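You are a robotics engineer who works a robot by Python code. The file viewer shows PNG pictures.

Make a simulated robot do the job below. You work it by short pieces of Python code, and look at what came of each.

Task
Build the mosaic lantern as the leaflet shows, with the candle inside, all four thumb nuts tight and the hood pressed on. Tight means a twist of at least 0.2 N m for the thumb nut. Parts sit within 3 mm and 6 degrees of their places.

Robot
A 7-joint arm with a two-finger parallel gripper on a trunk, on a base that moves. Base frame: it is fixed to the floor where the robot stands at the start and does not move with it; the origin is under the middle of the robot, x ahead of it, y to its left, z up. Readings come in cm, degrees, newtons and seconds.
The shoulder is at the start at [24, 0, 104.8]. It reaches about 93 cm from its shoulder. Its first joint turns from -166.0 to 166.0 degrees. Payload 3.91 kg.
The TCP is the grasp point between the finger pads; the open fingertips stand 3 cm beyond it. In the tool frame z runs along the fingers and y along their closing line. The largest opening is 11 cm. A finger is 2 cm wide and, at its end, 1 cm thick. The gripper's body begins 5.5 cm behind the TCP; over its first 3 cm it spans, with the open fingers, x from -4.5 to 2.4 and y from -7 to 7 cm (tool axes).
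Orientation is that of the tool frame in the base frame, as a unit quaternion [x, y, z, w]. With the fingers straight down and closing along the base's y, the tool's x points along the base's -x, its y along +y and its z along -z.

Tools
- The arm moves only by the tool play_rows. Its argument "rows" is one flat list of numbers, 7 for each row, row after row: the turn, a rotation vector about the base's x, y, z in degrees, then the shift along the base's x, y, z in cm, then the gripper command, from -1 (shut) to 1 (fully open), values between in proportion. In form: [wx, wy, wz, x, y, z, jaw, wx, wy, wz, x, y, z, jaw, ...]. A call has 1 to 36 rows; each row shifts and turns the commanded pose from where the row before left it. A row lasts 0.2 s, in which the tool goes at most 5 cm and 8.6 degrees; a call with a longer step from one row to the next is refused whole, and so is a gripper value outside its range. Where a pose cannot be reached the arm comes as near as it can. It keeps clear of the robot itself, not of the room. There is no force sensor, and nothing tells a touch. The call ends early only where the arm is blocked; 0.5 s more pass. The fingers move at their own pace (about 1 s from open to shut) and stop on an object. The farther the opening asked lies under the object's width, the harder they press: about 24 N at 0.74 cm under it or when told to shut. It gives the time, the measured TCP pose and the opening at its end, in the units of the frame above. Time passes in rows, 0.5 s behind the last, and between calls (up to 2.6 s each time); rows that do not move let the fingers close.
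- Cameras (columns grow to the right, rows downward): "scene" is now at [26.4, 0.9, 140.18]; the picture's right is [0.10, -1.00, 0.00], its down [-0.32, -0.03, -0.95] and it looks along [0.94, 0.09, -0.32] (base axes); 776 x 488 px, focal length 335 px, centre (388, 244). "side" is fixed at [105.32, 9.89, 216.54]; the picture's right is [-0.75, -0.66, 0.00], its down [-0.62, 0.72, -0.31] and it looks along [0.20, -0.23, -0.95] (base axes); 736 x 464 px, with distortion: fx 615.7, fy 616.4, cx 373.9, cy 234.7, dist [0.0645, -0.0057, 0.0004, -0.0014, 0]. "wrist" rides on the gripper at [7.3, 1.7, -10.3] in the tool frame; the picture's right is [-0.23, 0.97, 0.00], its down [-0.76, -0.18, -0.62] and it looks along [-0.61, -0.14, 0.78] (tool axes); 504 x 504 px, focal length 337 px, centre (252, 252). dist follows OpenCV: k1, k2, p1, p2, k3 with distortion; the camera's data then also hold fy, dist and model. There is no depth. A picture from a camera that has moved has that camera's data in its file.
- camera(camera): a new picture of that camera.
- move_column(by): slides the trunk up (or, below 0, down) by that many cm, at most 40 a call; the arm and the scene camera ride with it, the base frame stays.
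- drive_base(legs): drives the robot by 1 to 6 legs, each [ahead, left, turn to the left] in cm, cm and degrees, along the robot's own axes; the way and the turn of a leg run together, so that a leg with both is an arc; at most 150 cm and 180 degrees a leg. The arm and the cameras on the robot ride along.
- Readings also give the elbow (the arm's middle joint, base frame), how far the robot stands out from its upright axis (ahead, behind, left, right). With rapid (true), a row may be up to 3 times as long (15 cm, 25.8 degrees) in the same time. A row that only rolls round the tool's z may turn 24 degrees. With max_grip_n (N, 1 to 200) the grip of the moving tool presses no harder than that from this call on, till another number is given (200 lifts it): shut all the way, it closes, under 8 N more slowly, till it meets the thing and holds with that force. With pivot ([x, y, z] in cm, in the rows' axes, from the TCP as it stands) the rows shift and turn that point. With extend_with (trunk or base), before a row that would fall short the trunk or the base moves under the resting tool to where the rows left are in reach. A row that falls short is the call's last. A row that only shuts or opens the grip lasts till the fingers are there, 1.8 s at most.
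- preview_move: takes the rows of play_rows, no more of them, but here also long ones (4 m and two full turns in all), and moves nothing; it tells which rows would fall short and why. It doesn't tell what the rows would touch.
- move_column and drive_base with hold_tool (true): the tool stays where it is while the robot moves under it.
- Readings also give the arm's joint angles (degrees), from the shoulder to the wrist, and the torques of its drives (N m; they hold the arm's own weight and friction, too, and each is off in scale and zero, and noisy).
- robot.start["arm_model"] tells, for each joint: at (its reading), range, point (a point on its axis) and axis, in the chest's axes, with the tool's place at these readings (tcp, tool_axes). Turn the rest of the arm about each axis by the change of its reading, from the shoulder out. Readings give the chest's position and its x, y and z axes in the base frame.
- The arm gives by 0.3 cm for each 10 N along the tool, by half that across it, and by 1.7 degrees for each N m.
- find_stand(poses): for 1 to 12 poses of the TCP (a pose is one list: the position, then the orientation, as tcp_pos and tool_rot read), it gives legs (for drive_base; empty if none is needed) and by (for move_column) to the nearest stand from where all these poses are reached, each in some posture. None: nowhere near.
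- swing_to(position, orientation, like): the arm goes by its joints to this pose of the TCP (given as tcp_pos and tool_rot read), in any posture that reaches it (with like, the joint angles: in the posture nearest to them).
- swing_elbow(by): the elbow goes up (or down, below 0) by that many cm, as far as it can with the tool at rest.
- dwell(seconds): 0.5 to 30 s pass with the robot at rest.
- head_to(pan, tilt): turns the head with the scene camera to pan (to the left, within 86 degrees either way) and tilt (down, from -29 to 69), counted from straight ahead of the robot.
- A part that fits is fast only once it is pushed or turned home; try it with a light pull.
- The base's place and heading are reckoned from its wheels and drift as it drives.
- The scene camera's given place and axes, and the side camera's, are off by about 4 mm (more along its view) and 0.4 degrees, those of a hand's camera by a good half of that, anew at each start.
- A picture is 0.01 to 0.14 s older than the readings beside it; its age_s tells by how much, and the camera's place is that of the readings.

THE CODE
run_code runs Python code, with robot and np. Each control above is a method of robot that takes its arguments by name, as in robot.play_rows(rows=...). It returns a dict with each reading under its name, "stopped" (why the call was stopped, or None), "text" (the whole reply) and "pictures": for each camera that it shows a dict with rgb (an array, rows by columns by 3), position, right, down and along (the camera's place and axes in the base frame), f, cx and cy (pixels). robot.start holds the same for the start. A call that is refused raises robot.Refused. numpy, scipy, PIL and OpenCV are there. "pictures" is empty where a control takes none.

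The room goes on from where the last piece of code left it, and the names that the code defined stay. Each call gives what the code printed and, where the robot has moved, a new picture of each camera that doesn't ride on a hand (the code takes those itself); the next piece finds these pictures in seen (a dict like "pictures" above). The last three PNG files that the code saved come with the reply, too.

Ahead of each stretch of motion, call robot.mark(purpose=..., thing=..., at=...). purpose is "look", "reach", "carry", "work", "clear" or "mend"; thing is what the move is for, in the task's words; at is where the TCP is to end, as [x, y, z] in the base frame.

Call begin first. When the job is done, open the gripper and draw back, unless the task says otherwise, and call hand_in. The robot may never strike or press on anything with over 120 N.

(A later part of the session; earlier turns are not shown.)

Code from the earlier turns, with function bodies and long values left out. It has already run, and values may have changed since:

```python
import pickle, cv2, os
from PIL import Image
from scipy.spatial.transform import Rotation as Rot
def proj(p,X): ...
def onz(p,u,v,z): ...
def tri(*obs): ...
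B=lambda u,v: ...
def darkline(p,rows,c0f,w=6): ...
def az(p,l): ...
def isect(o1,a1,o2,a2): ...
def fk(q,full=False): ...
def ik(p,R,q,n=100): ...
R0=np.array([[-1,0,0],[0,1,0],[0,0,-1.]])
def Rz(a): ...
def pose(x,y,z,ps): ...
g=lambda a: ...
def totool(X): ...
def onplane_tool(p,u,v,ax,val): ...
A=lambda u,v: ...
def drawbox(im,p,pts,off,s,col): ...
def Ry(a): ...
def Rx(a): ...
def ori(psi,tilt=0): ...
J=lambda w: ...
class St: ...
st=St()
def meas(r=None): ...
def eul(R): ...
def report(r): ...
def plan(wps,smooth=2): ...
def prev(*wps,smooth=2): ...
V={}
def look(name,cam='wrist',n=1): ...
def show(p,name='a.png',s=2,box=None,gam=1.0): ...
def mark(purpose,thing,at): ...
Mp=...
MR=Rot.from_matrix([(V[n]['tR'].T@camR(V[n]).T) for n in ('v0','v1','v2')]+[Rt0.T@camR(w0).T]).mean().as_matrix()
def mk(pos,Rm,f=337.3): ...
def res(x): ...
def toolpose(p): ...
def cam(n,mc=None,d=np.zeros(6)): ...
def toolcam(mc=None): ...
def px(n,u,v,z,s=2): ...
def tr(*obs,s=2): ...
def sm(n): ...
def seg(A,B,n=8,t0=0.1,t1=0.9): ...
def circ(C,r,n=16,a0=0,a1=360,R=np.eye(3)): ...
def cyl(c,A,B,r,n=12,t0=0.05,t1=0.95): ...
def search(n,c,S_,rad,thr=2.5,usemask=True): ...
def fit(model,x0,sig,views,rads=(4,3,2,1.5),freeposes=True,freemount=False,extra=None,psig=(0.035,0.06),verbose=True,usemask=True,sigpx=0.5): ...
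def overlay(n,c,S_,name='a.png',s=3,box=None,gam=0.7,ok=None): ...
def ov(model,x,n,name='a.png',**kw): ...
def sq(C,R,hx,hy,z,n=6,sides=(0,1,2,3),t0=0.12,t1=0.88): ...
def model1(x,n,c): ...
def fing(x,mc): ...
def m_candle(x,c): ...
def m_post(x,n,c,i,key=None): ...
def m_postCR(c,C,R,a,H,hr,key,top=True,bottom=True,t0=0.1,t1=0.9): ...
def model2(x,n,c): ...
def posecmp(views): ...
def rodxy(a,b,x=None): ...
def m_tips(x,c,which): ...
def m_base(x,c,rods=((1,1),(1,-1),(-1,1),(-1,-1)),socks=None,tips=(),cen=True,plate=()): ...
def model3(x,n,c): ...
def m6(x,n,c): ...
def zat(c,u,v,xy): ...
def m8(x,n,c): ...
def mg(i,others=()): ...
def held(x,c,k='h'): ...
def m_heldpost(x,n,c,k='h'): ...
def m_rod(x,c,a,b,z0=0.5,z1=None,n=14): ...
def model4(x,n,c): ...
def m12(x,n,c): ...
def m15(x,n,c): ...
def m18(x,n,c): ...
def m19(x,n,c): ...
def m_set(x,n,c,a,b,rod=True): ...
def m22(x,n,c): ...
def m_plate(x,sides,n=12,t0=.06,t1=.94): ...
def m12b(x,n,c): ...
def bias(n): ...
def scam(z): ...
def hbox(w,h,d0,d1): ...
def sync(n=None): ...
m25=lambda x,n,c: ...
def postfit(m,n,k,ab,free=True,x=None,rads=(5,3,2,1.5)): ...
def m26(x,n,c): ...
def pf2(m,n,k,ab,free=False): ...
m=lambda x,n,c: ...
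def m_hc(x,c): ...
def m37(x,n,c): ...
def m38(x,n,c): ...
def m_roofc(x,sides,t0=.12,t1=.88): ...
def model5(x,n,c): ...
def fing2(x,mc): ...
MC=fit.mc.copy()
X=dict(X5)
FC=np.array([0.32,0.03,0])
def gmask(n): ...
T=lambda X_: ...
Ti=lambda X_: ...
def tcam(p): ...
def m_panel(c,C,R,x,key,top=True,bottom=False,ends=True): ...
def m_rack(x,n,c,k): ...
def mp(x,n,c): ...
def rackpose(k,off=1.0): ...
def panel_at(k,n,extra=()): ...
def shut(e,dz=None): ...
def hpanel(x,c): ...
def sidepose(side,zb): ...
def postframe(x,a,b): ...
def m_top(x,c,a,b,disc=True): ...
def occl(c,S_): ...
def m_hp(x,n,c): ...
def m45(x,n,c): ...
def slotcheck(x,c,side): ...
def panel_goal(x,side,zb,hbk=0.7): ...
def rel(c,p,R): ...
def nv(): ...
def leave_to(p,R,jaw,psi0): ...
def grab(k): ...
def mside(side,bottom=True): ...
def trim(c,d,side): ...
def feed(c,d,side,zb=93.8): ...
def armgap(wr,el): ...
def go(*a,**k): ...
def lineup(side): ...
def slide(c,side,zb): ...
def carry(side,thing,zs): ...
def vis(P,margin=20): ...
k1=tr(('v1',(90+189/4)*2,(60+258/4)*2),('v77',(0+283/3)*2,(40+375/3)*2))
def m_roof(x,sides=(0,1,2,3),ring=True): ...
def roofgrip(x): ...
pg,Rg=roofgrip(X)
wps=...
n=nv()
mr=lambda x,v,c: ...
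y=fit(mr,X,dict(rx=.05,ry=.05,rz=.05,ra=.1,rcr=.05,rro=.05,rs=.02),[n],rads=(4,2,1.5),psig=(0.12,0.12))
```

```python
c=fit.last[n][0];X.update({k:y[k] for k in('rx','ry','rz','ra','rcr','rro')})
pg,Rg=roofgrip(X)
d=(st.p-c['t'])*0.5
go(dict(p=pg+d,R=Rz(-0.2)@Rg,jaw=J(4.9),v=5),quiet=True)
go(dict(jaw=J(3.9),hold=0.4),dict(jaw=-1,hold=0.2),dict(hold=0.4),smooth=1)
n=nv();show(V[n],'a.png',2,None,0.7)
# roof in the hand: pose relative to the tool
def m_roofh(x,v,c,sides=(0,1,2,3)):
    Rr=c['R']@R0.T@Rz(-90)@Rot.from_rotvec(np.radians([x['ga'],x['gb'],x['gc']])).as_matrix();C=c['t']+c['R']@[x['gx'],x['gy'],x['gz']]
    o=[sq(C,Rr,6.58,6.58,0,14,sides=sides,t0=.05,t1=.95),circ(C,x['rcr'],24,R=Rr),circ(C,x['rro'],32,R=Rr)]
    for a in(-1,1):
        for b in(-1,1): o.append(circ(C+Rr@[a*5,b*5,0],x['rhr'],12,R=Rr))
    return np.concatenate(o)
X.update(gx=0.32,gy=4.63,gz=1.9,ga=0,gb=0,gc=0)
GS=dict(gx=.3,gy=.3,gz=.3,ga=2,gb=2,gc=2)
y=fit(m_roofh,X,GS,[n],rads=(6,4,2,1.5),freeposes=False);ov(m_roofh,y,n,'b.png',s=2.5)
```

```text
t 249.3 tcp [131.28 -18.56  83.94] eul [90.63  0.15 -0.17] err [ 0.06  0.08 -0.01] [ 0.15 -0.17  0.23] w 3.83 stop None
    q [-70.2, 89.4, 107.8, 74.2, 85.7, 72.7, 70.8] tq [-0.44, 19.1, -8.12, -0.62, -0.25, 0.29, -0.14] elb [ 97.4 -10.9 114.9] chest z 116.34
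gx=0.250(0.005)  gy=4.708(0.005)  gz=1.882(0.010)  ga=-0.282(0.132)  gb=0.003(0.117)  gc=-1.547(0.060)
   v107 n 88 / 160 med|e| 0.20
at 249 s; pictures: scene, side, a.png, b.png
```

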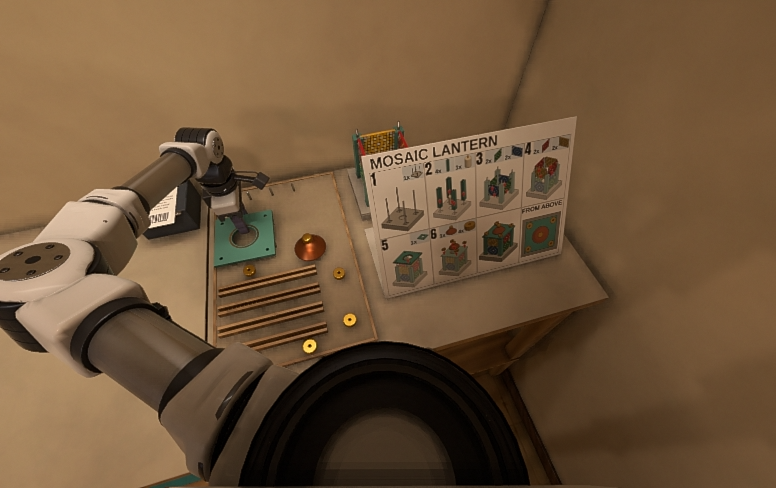

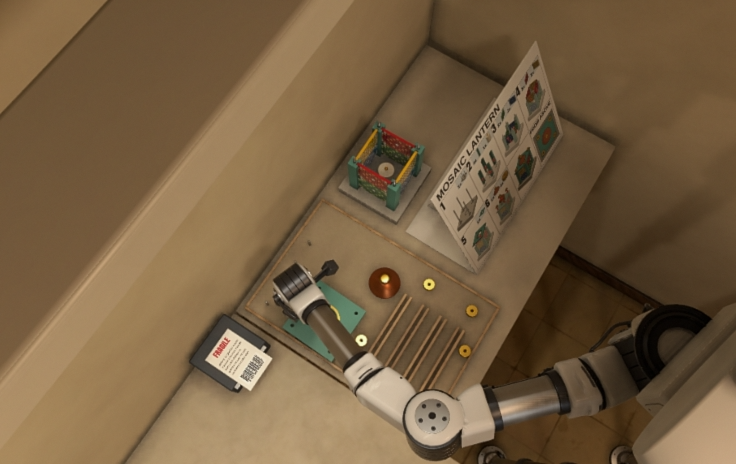

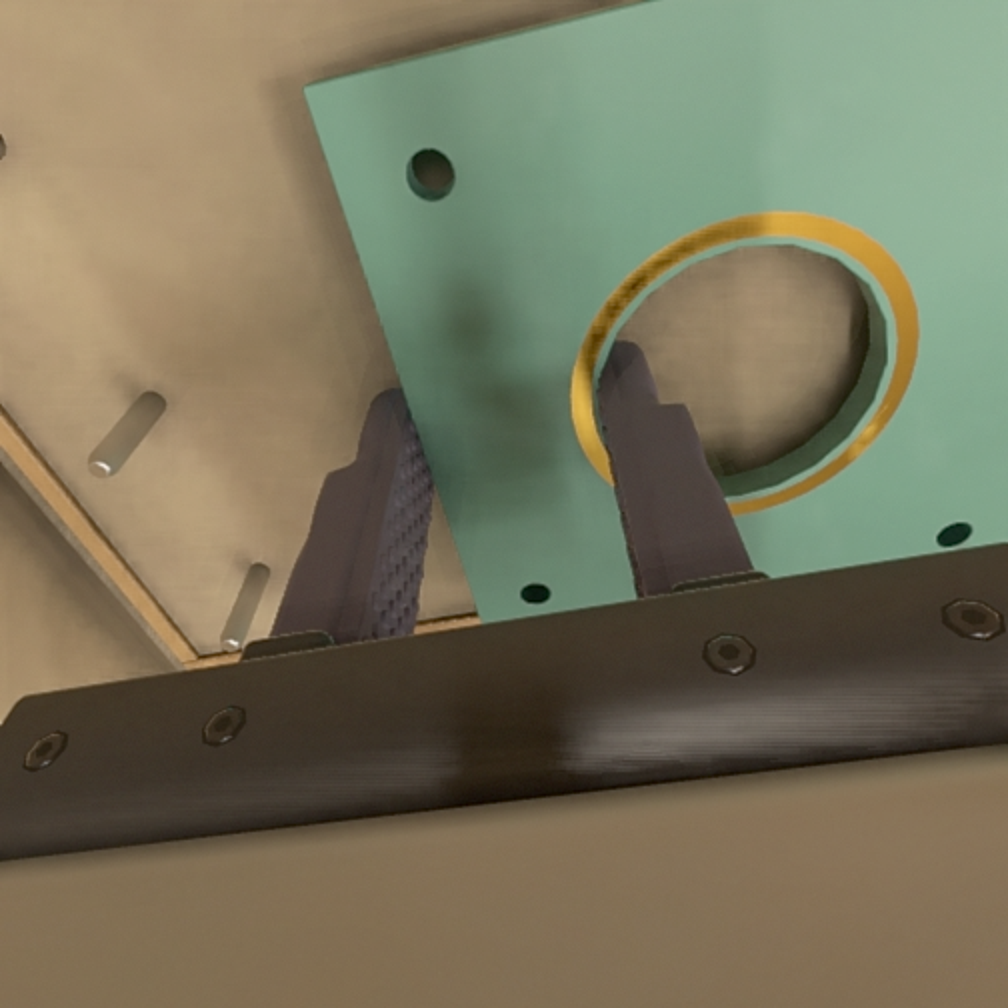

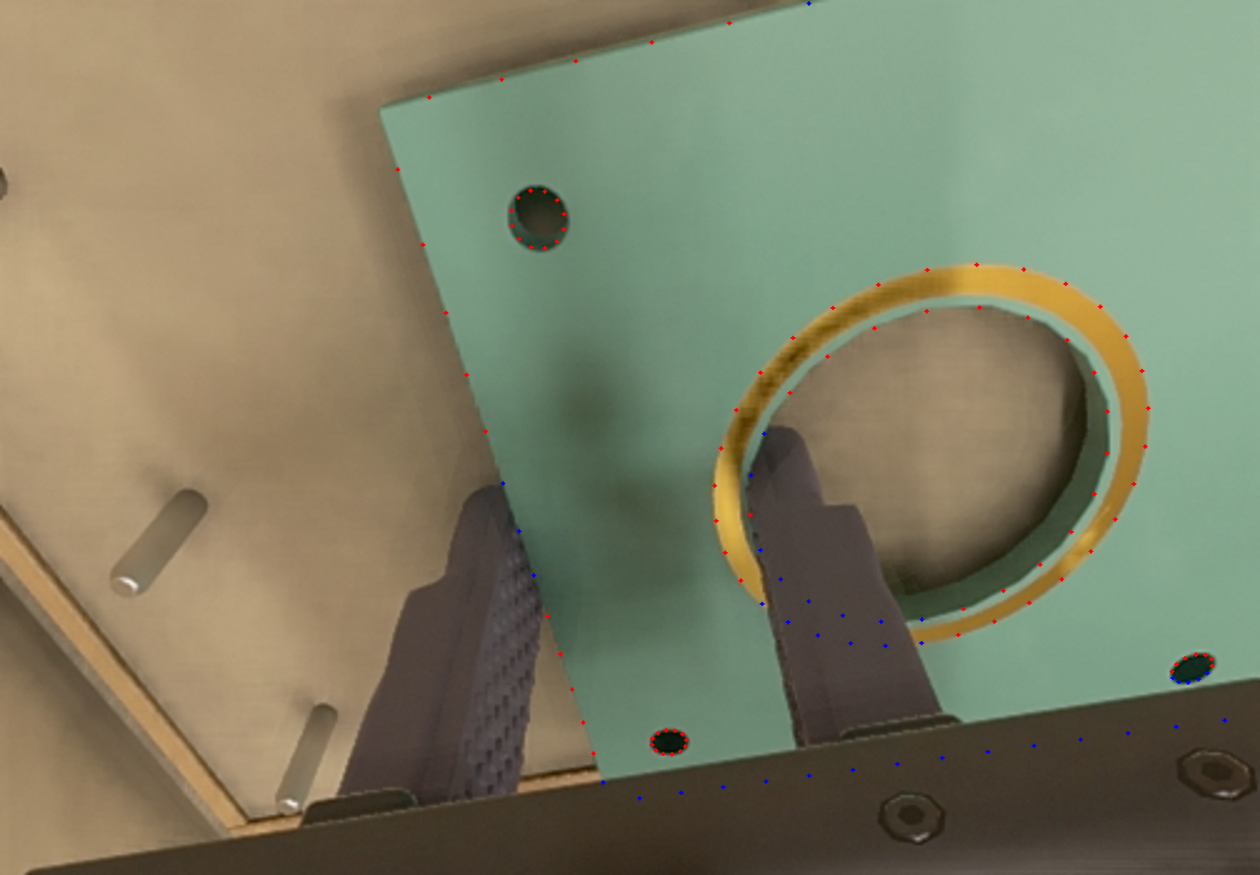

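```python
X.update({k:y[k] for k in GS})
def roofpose(x,dz,off=(0,0)):
    """tool pose putting the held roof square on the lantern with its top face dz above the seated height"""
    G=R0.T@Rz(-90)@Rot.from_rotvec(np.radians([x['ga'],x['gb'],x['gc']])).as_matrix()
    R=Rz(x['byaw'])@G.T
    C=np.array([x['bx']+off[0],x['by']+off[1],x['ptop']+0.8+dz])
    return C-R@[x['gx'],x['gy'],x['gz']],R
def simview(p,R,base,name):
    c=mk(p+R@(Mp+MC[:3]),R@Rot.from_rotvec(np.radians(MC[3:6])).as_matrix()@MR)
    im=cv2.resize(V[base]['rgb'],None,fx=2,fy=2)
    def line(A,B,col):
        P=np.linspace(A,B,12);u=proj(c,P)*2
        cv2.polylines(im,[u.astype(np.int32)],False,col,1,cv2.LINE_AA)
    Rb=Rz(X['byaw']);C=np.array([X['bx'],X['by'],X['bz']])
    cs=[(-1,-1),(-1,1),(1,1),(1,-1)]
    for i in range(4): line(C+Rb@[8*cs[i][0],8*cs[i][1],0],C+Rb@[8*cs[(i+1)%4][0],8*cs[(i+1)%4][1],0],(255,255,255))
    for a,b in cs:
        P=C+Rb@[5*a,5*b,0];line(P+[0,0,12.1],P+[0,0,14.2],(255,0,0))
        for i in range(4):
            A=P+Rb@[1.08*cs[i][0],1.08*cs[i][1],0];B=P+Rb@[1.08*cs[(i+1)%4][0],1.08*cs[(i+1)%4][1],0]
            line(A,A+[0,0,12.1],(0,0,255));line(A+[0,0,12.1],B+[0,0,12.1],(0,0,0));line(A,B,(0,0,255))
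    Image.fromarray(im[:700]).save(name)
for off,dz,nm in(((0,0),2.5,'a.png'),((-3.2,0.5),3.2,'b.png'),((-4.5,4),3.2,'c.png')):
    p,R=roofpose(X,dz,off);print(p,eul(R));simview(p,R,n,nm)
```

```text
[138.117 -53.649  99.78 ] [92.821  0.282 -0.007]
[134.917 -53.149 100.48 ] [92.821  0.282 -0.007]
[133.617 -49.649 100.48 ] [92.821  0.282 -0.007]
at 249 s; pictures: a.png, b.png, c.png
```

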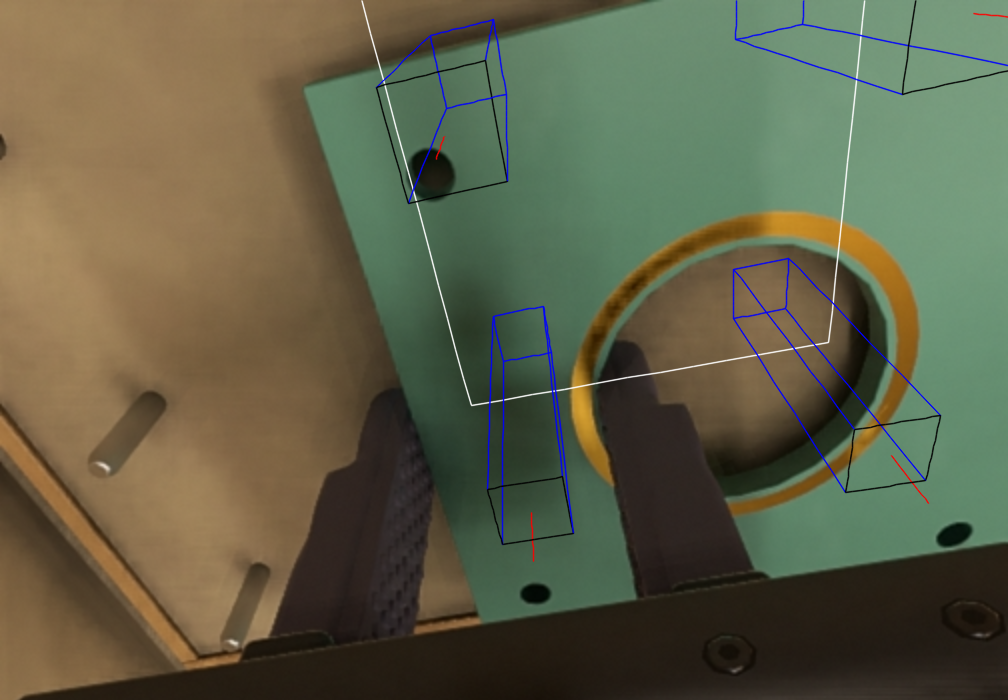

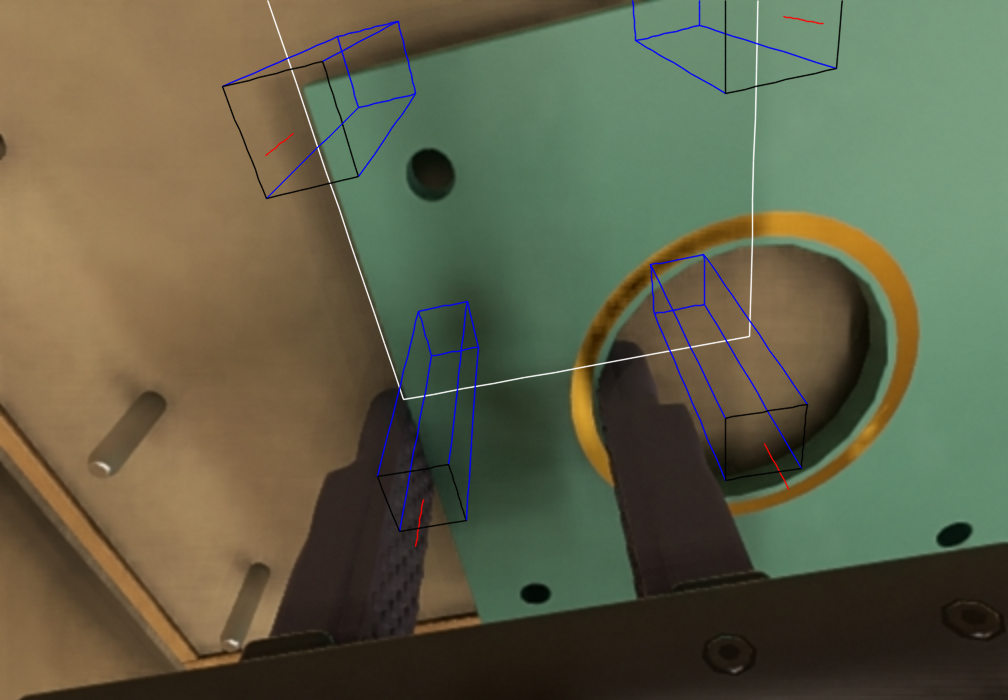

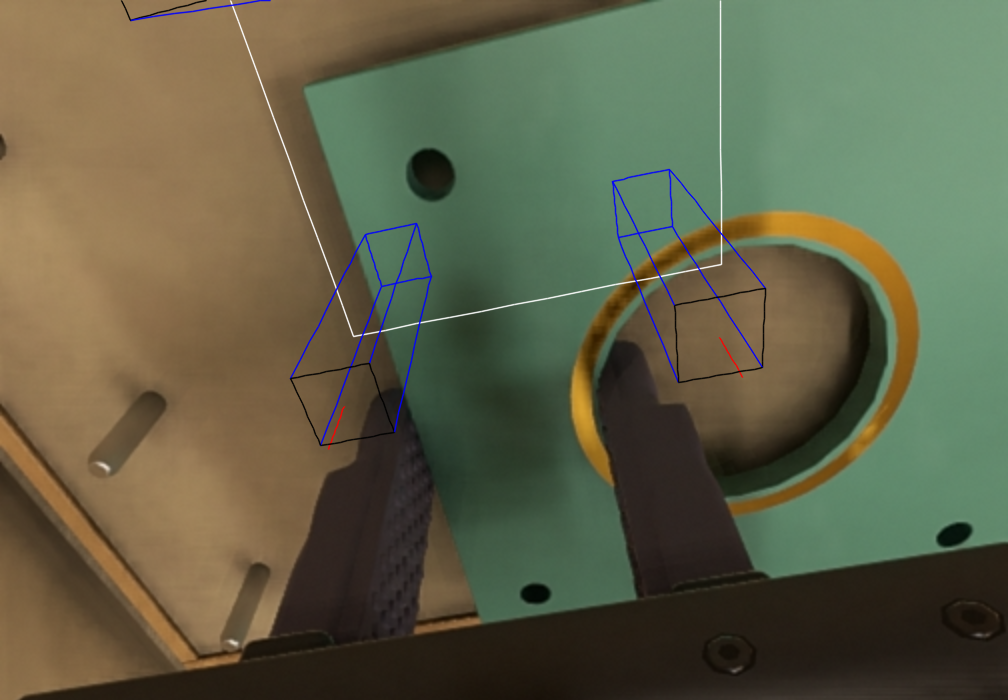

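```python
print('leaflet rear foot',onz(V['sd242'],405,225,80.1))
p,R=roofpose(X,3.4,(-3.5,1.8));print(p)
mark('carry','roof',roofpose(X,0)[0])
wps=[dict(p=st.p+[0,0,2],v=6),dict(p=[132,-20,93],v=16),dict(p=[134.6,-33,101.2],v=18),dict(p=p+[0,2,0.2],R=R,v=18),dict(p=p,v=4)]
prev(*wps)
go(*wps)
n=nv();show(V[n],'a.png',2,None,0.7)
y=fit(m_roofh,X,GS,[n],rads=(6,4,2,1.5),freeposes=False);ov(m_roofh,y,n,'b.png',s=2.5)
```

```text
leaflet rear foot [124.663 -48.062  80.1  ]
[134.617 -51.849 100.68 ]
17 every row is in reach
t 253.1 tcp [134.54 -51.73 100.76] eul [93.15  0.4  -0.12] err [-0.08  0.12  0.08] [ 0.12 -0.11  0.33] w 3.79 stop None
    q [-38.7, 102.3, 99.1, 73.0, 75.8, 85.3, 39.1] tq [-0.92, 20.23, -9.8, -1.31, -0.28, 0.13, -0.16] elb [107.9 -27.5 123.7] chest z 116.34
gx=0.265(0.005)  gy=4.701(0.005)  gz=1.874(0.011)  ga=-0.289(0.129)  gb=0.107(0.110)  gc=-1.300(0.054)
   v108 n 89 / 160 med|e| 0.21
at 253 s; pictures: scene, side, a.png, b.png
```

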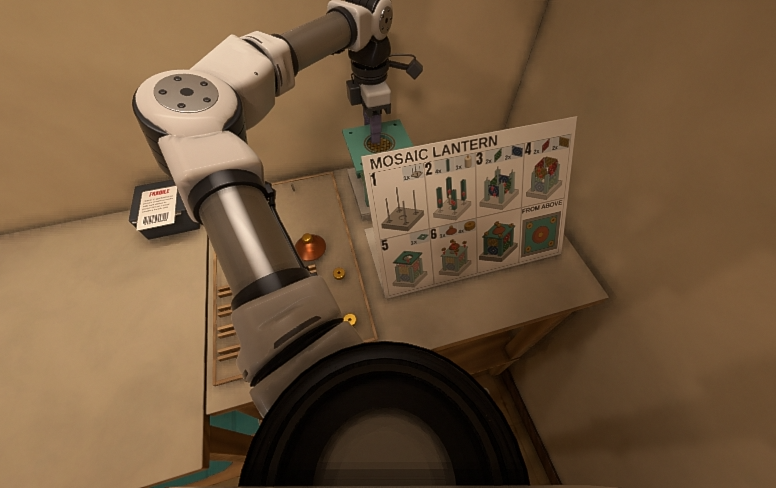

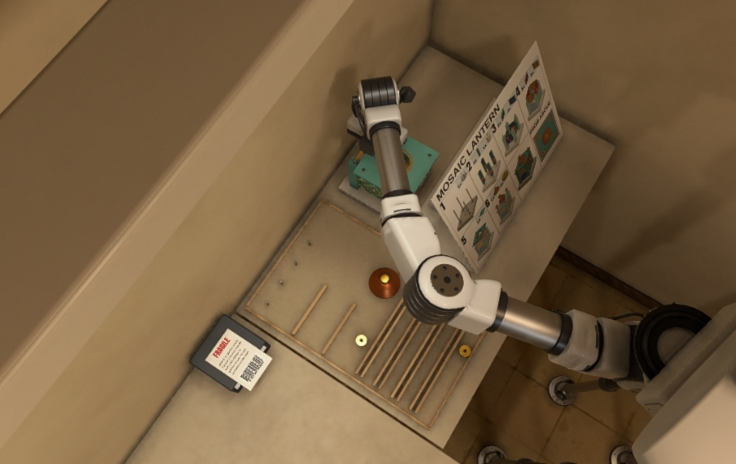

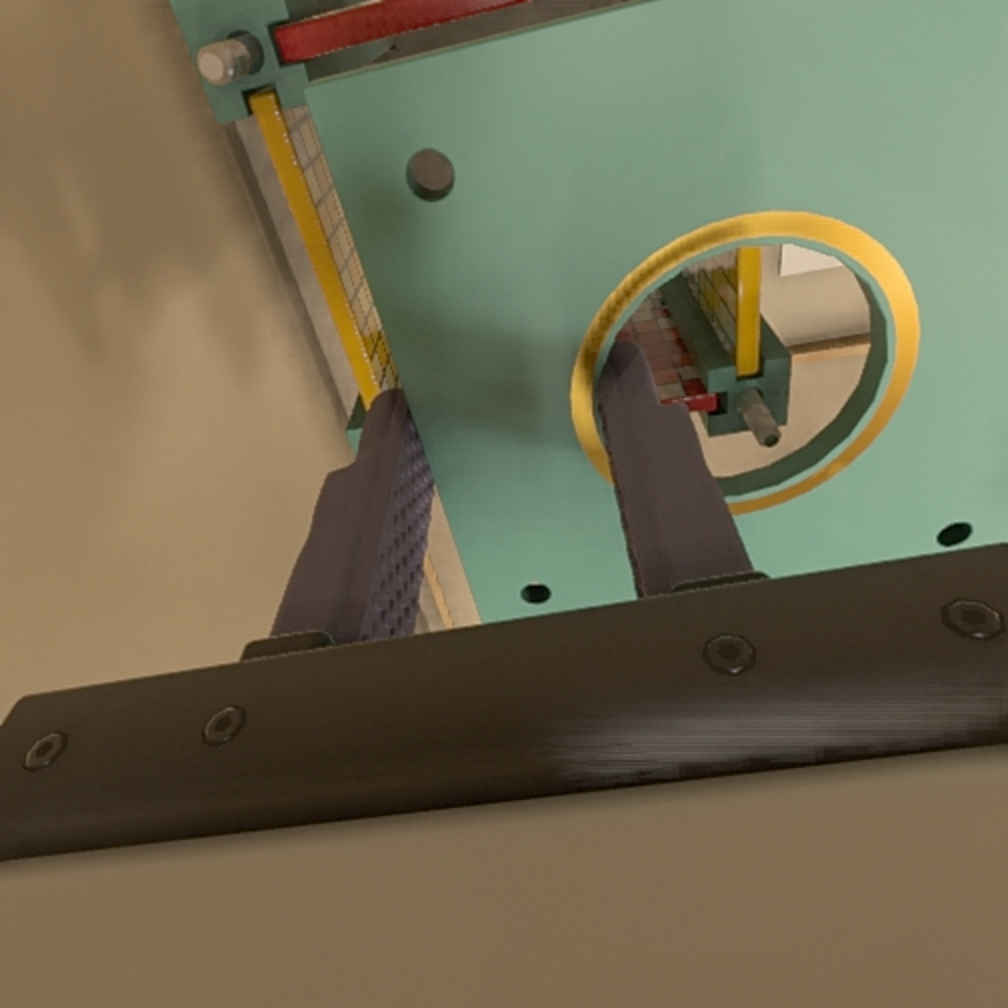

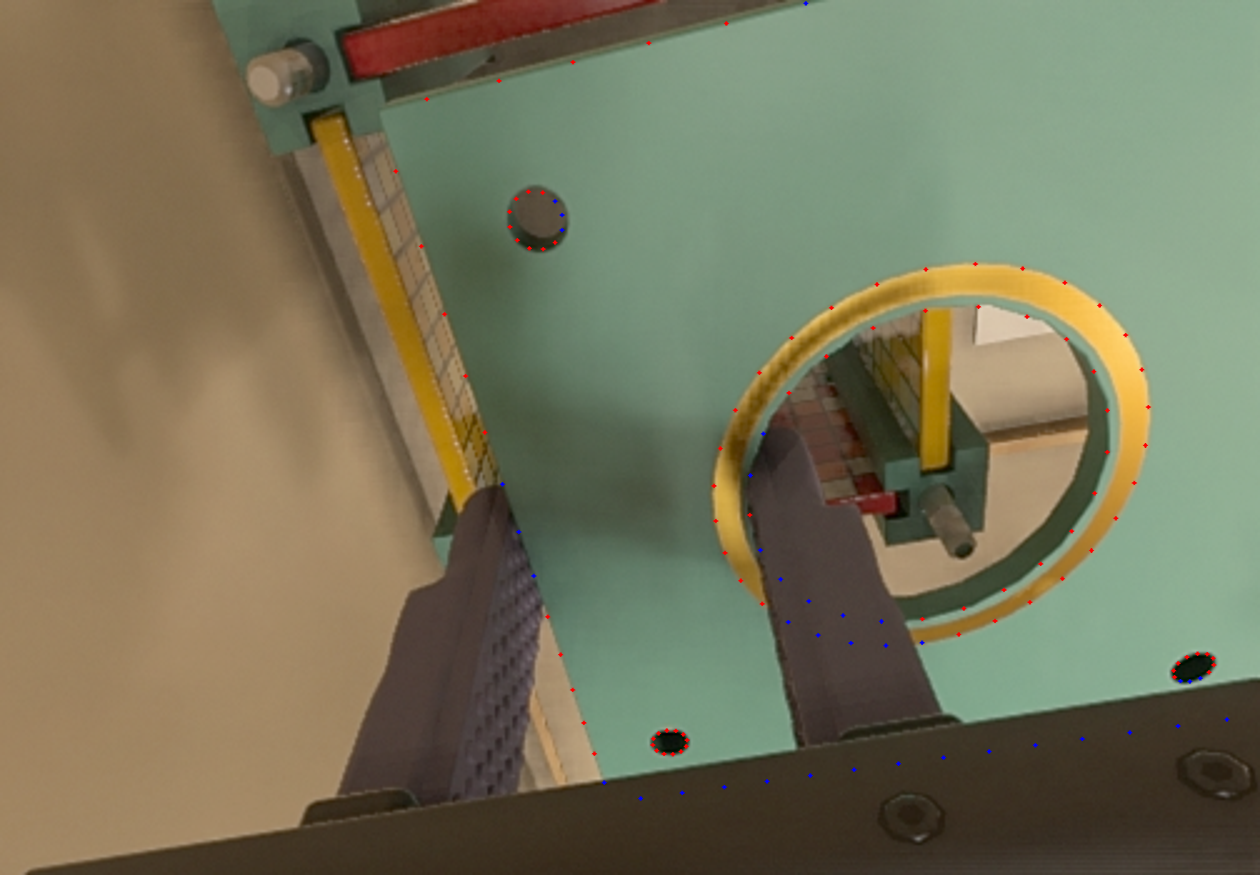

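```python
X['rhr']=0.39
y=fit(m_roofh,X,dict(GS,rhr=.05,rcr=.03,rro=.03),['v107','v108'],rads=(3,2,1.5),freeposes=False)
y=fit(m_roofh,y,dict(GS,rhr=.02),[n],rads=(2,1.5,1.2),freeposes=False);ov(m_roofh,y,n,'a.png',s=6,box=(130,20,330,180))
X.update({k:y[k] for k in list(GS)+['rhr','rcr','rro']})
def ml(x,v,c): return np.concatenate(m_top(x,c,1,-1)+m_top(x,c,-1,1))
y2=fit(ml,X,dict(bx=.02,by=.02,byaw=.05),[n],rads=(6,4,2,1.5),psig=(0.15,0.1));posecmp([n])
ov(ml,y2,n,'b.png',s=8,box=(70,0,190,90));ov(ml,y2,n,'c.png',s=8,box=(320,150,420,240))
```

```text
rhr=0.387(0.003)  rcr=2.789(0.005)  rro=3.344(0.004)  gx=0.251(0.004)  gy=4.704(0.003)  gz=1.886(0.007)  ga=-0.230(0.102)  gb=0.151(0.100)  gc=-1.530(0.039)
   v107 n 88 / 160 med|e| 0.21 
   v108 n 89 / 160 med|e| 0.29 
rhr=0.384(0.005)  gx=0.257(0.005)  gy=4.704(0.004)  gz=1.884(0.009)  ga=-0.195(0.136)  gb=0.152(0.138)  gc=-1.434(0.054)
   v108 n 89 / 160 med|e| 0.28 
bx=133.426(0.020)  by=-54.121(0.020)  byaw=1.288(0.046)
   v108 n 76 / 84 med|e| 0.19 [ 0.03  -0.042 -0.056  0.053  0.016 -0.06 ]
v108 fit [134.45 -51.69 100.68] reply-fit [ 0.09 -0.03  0.08] [-0.04 -0.09  0.09] pic-fit [-0.15  0.12  0.03] [-0.07  0.06  0.03] cmd-fit [ 0.16 -0.16  0.  ] [-0.16  0.01 -0.23]
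at 253 s; pictures: a.png, b.png, c.png
```

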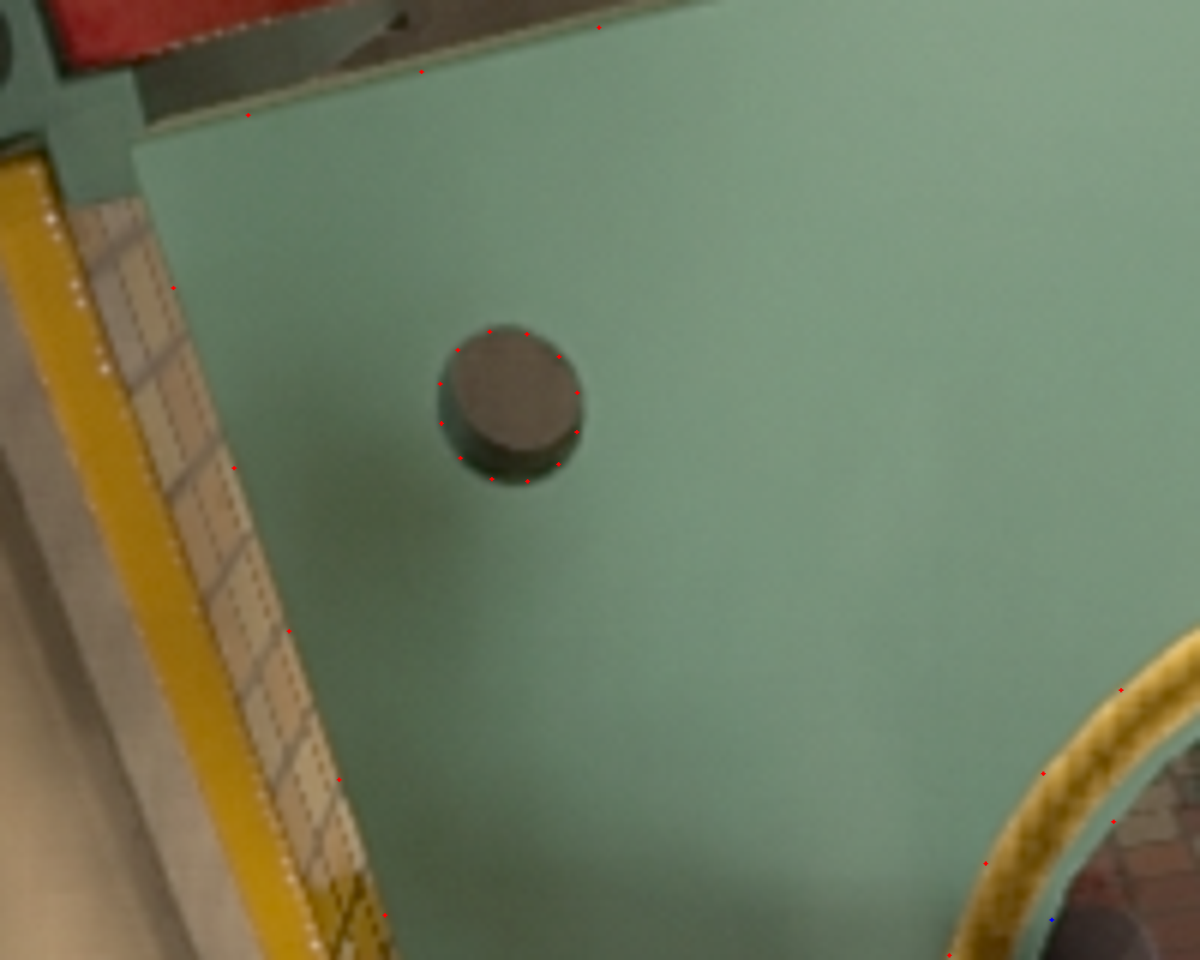

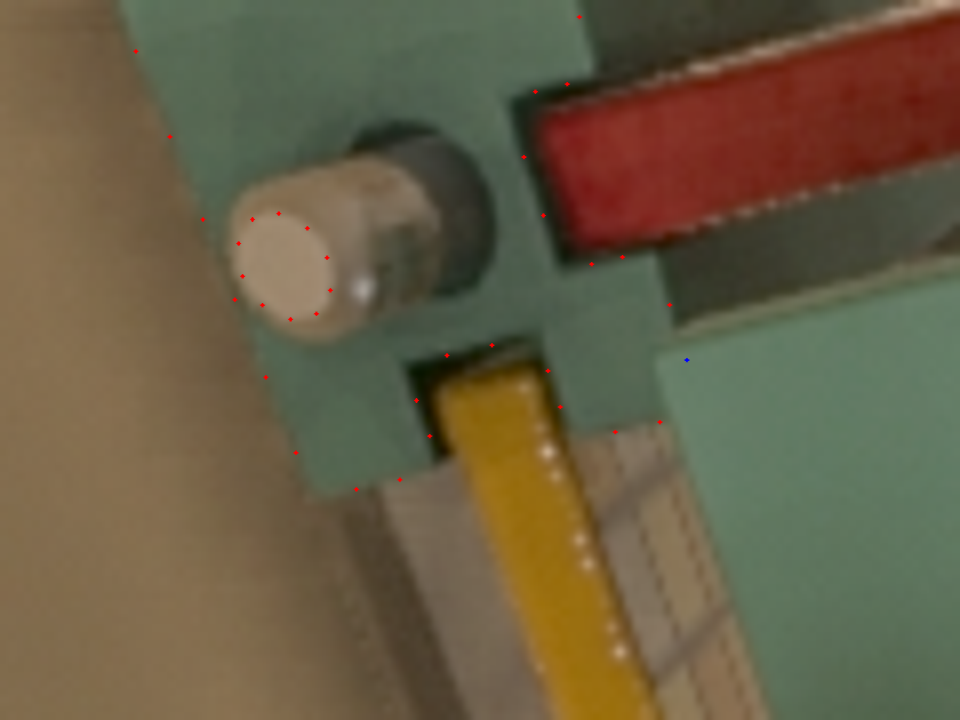

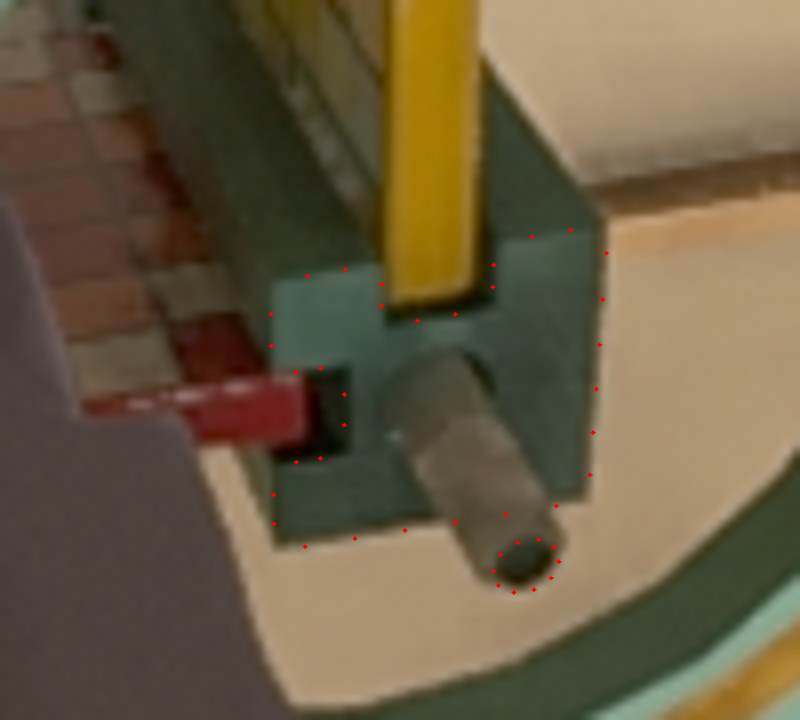

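```python
c=fit.last[n][0]
p,R=roofpose(X,2.55);w=rel(c,p,R);w['p']=w['p']-0.5*(st.p-c['t'])
go(dict(p=w['p']+[0,0,0.5],R=w['R'],v=6),dict(p=w['p'],v=2))
n=nv();show(V[n],'a.png',2,None,0.7)
def through(n,x=None):
    x=x or X;c=cam(n)
    Rb=Rz(x['byaw']);C=np.array([x['bx'],x['by'],x['bz']]);o=[]
    P=C+Rb@[-5,5,0]
    return c
show(V[n],'b.png',10,(180,50,250,120),0.7)
print(p,eul(R))
```

```text
t 254.5 tcp [138.35 -53.63  99.71] eul [92.74 -0.1  -0.23] err [ 0.15  0.1  -0.13] [-0.14 -0.11  0.27] w 3.79 stop None
    q [-31.3, 99.7, 100.1, 59.6, 76.6, 86.1, 45.2] tq [-1.42, 22.23, -8.83, -1.0, -0.22, 0.08, -0.24] elb [109.3 -31.8 121.9] chest z 116.34
[138.109 -53.65   99.844] [92.708  0.193 -0.155]
at 255 s; pictures: scene, side, a.png, b.png
```

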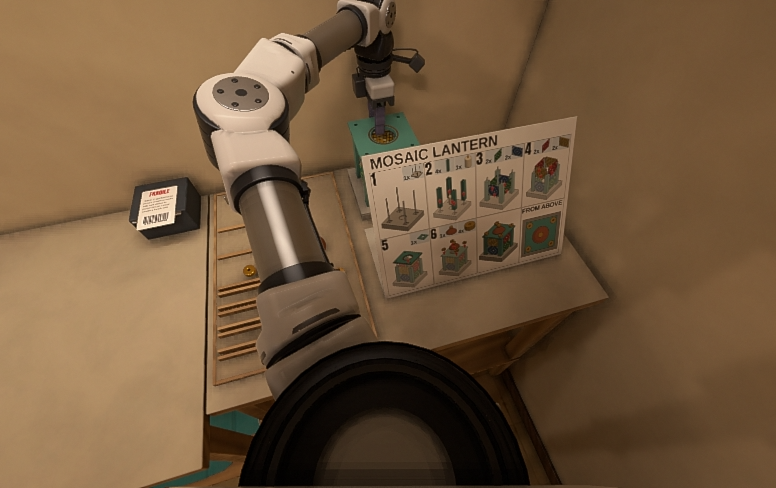

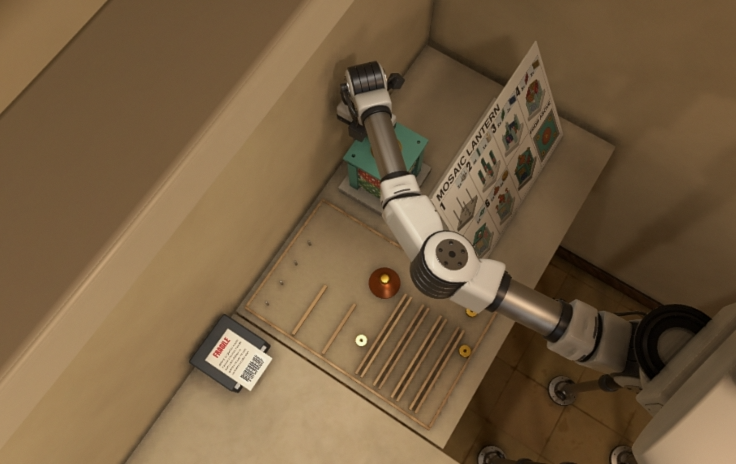

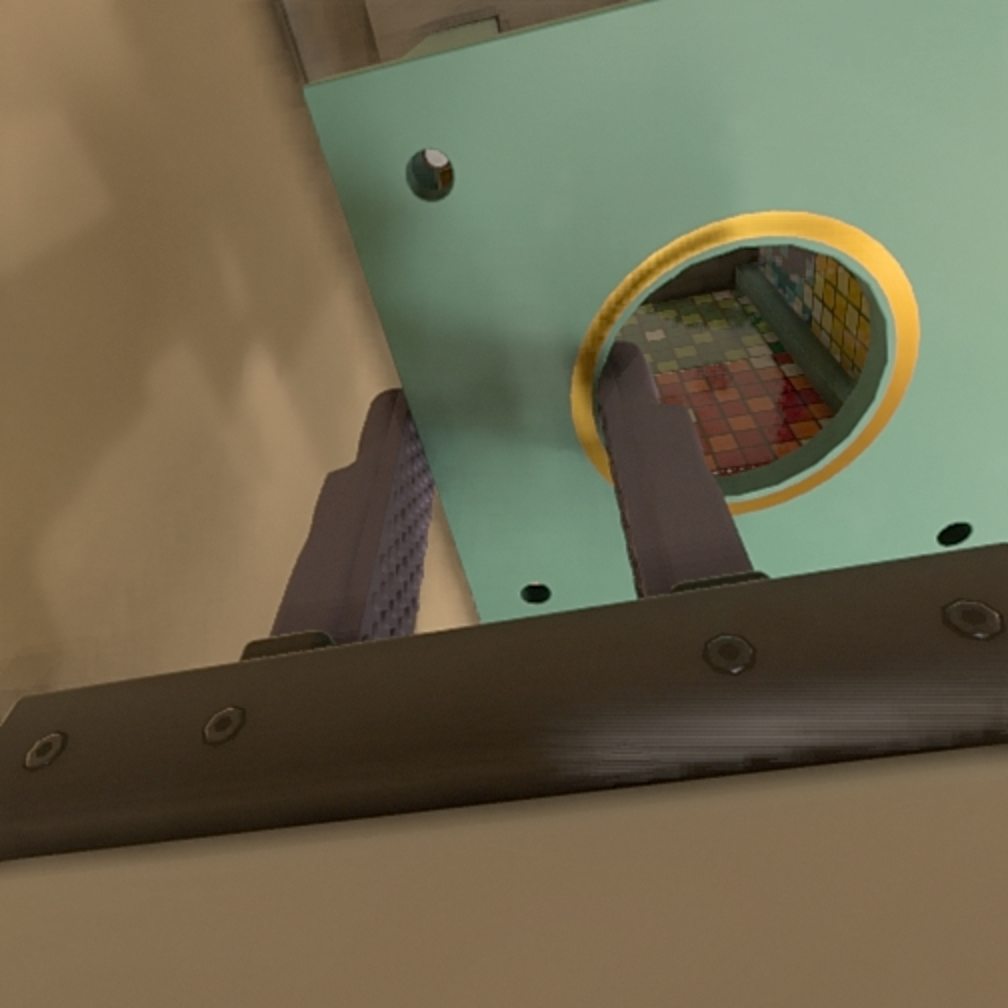

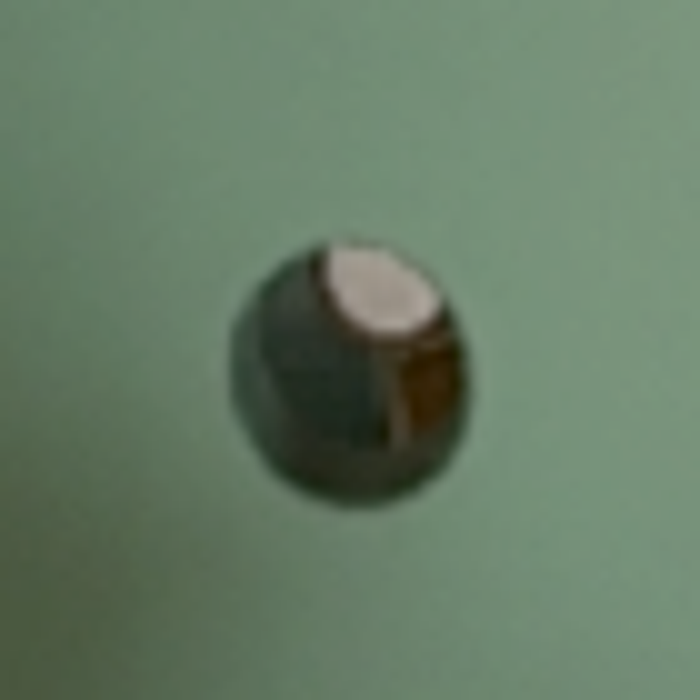

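```python
def m_vis(x,v,c):
    o=[circ(np.r_[rodxy(1,-1,x),x['bz']+x['rt']],x['rtr'],8,20,170)]
    C,R=postframe(x,-1,1);h=x['a'];C=C.copy();C[2]=x['bz']
    A=C+R@[h,-h,0]
    o.append(seg(A,A+[0,0,12],10,0.05,0.7))
    Rb=Rz(x['byaw']);Cb=np.array([x['bx'],x['by'],x['bz']])
    o.append(seg(Cb+Rb@[8,-7.3,0],Cb+Rb@[8,-5.6,0],5))
    C,R=postframe(x,1,-1);C=C.copy();C[2]=x['bz']
    o.append(seg(C+R@[h,-h,0],C+R@[-h,-h,0],4))
    return np.concatenate(o)
c=cam(n);overlay(n,c,m_vis(X,n,c),'a.png',s=4,box=(140,0,460,240))
def holeerr(c,x=None):
    x=x or X
    Rr=c['R']@R0.T@Rz(-90)@Rot.from_rotvec(np.radians([x['ga'],x['gb'],x['gc']])).as_matrix();C=c['t']+c['R']@[x['gx'],x['gy'],x['gz']]
    return {(a,b):((C+Rr@[a*5,b*5,0.0]-0.8*Rr[:,2])-np.r_[rodxy(a,b,x),x['bz']+x['rt']]).round(2) for a in(1,-1) for b in(1,-1)}
print(holeerr(c))
print('tip seen at',onz(c,218.5,77.2,X['bz']+X['rt']),'model',rodxy(1,-1,X))
show(V[n],'b.png',8,(320,110,450,240),0.5)
```

```text
{(1, 1): array([-0.04,  0.25,  0.18]), (1, -1): array([-0.05,  0.25,  0.23]), (-1, 1): array([-0.04,  0.26,  0.19]), (-1, -1): array([-0.06,  0.26,  0.24])}
tip seen at [138.417 -58.868  96.729] model [138.535 -59.008]
at 255 s; pictures: a.png, b.png
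```

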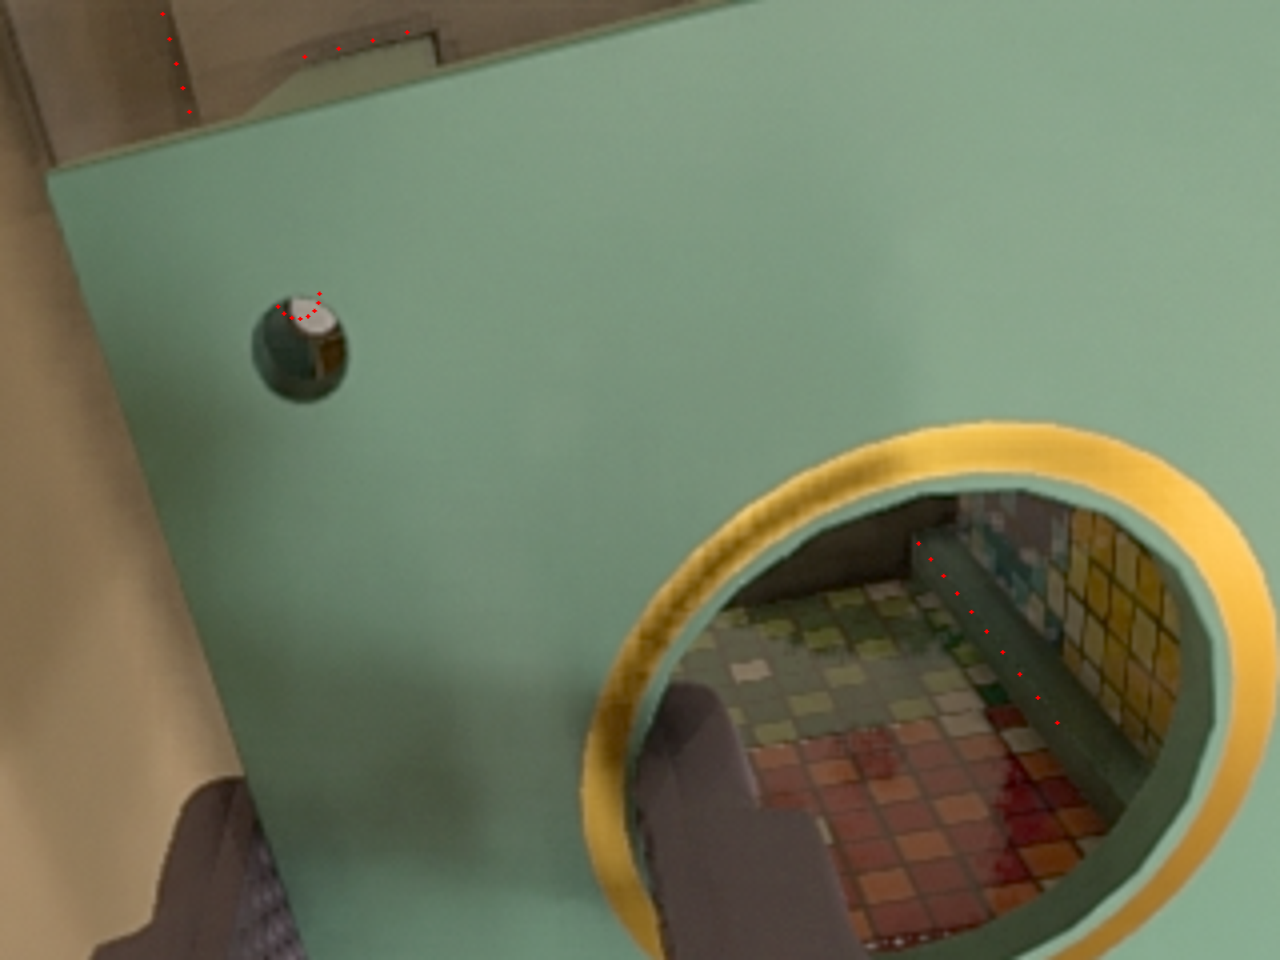

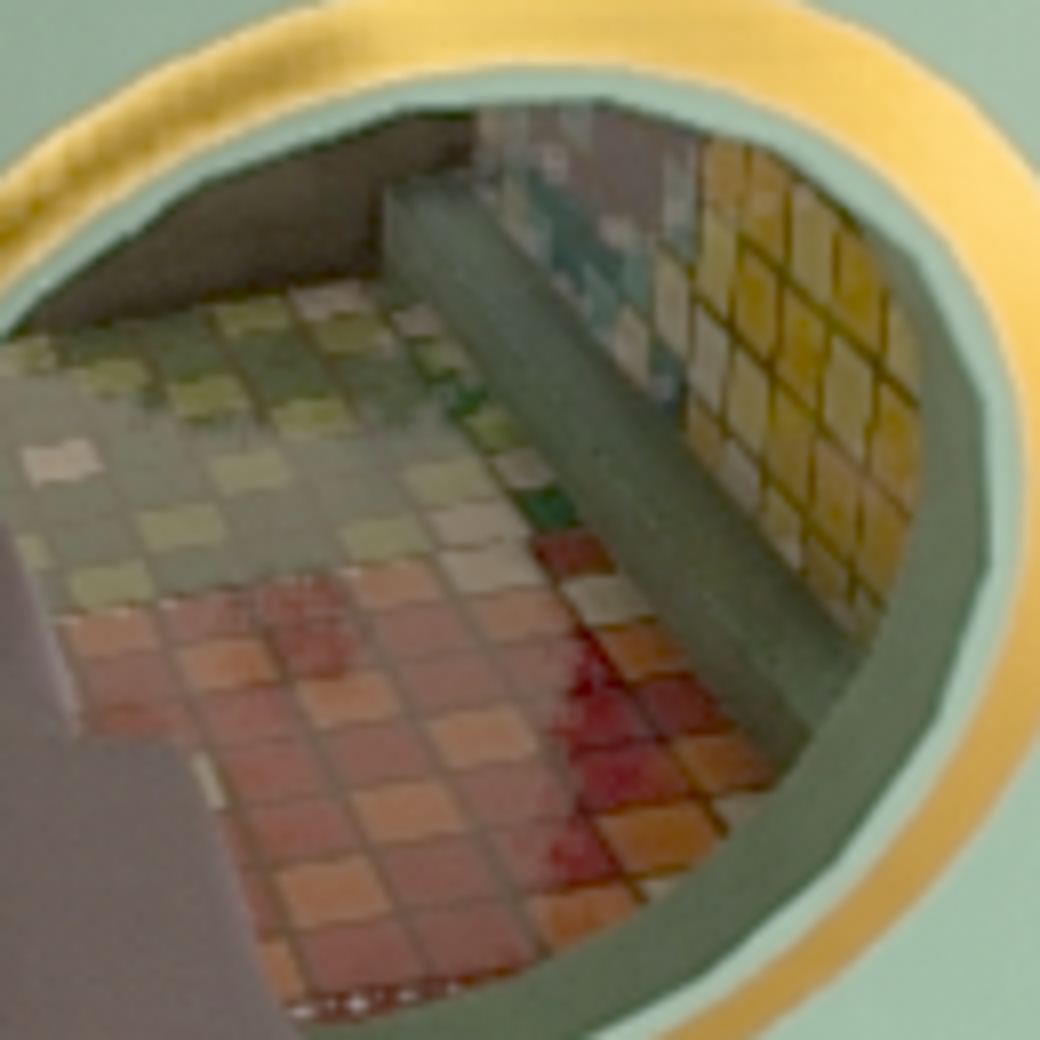

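```python
t_,R_=V[n]['pose'];V[n]['pose']=(t_+[0.118,-0.14,0.0],R_)
y2=fit(m_vis,X,dict(bx=.01),[n],rads=(2,1.5),psig=(0.08,0.08));posecmp([n]);c=fit.last[n][0]
he=holeerr(c);print(he);ov(m_vis,y2,n,'a.png',s=4,box=(140,0,460,240))
e=np.mean(list(he.values()),0);print(e)
assert np.abs(e[:2]).max()<0.2
p1=st.p-[e[0],e[1],0]
go(dict(p=p1,v=1,hold=0.2),dict(p=p1-[0,0,e[2]+0.65],v=1.5))
n=nv();show(V[n],'b.png',10,(180,50,250,120),0.7)
y=fit(m_roofh,X,GS,[n],rads=(4,2,1.5),freeposes=False);show(V[n],'c.png',2,(0,0,504,340),0.7)
```

```text
bx=133.427(0.010)
   v109 n 27 / 27 med|e| 0.14 [ 0.006 -0.004 -0.    -0.    -0.093 -0.016]
v109 fit [138.19 -53.53  99.63] reply-fit [ 0.16 -0.1   0.08] [-0.01 -0.09  0.12] pic-fit [-0.12  0.14  0.  ] [0.   0.09 0.02] cmd-fit [ 0.   -0.2   0.22] [ 0.13  0.01 -0.15]
{(1, 1): array([0.09, 0.11, 0.18]), (1, -1): array([0.07, 0.11, 0.23]), (-1, 1): array([0.09, 0.12, 0.18]), (-1, -1): array([0.07, 0.12, 0.23])}
[0.08  0.115 0.205]
t 255.8 tcp [138.12 -53.82  98.93] eul [92.74 -0.09 -0.07] err [ 0.01  0.02 -0.06] [-0.13  0.05  0.27] w 3.79 stop None
    q [-31.2, 99.1, 100.4, 60.0, 76.9, 85.5, 44.8] tq [-0.55, 21.95, -8.57, -1.43, -0.17, 0.09, -0.13] elb [109.5 -32.  121.4] chest z 116.34
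gx=0.257(0.005)  gy=4.709(0.004)  gz=1.888(0.010)  ga=-0.270(0.129)  gb=0.122(0.120)  gc=-1.402(0.052)
   v110 n 90 / 160 med|e| 0.26
at 256 s; pictures: scene, side, a.png, b.png, c.png
```

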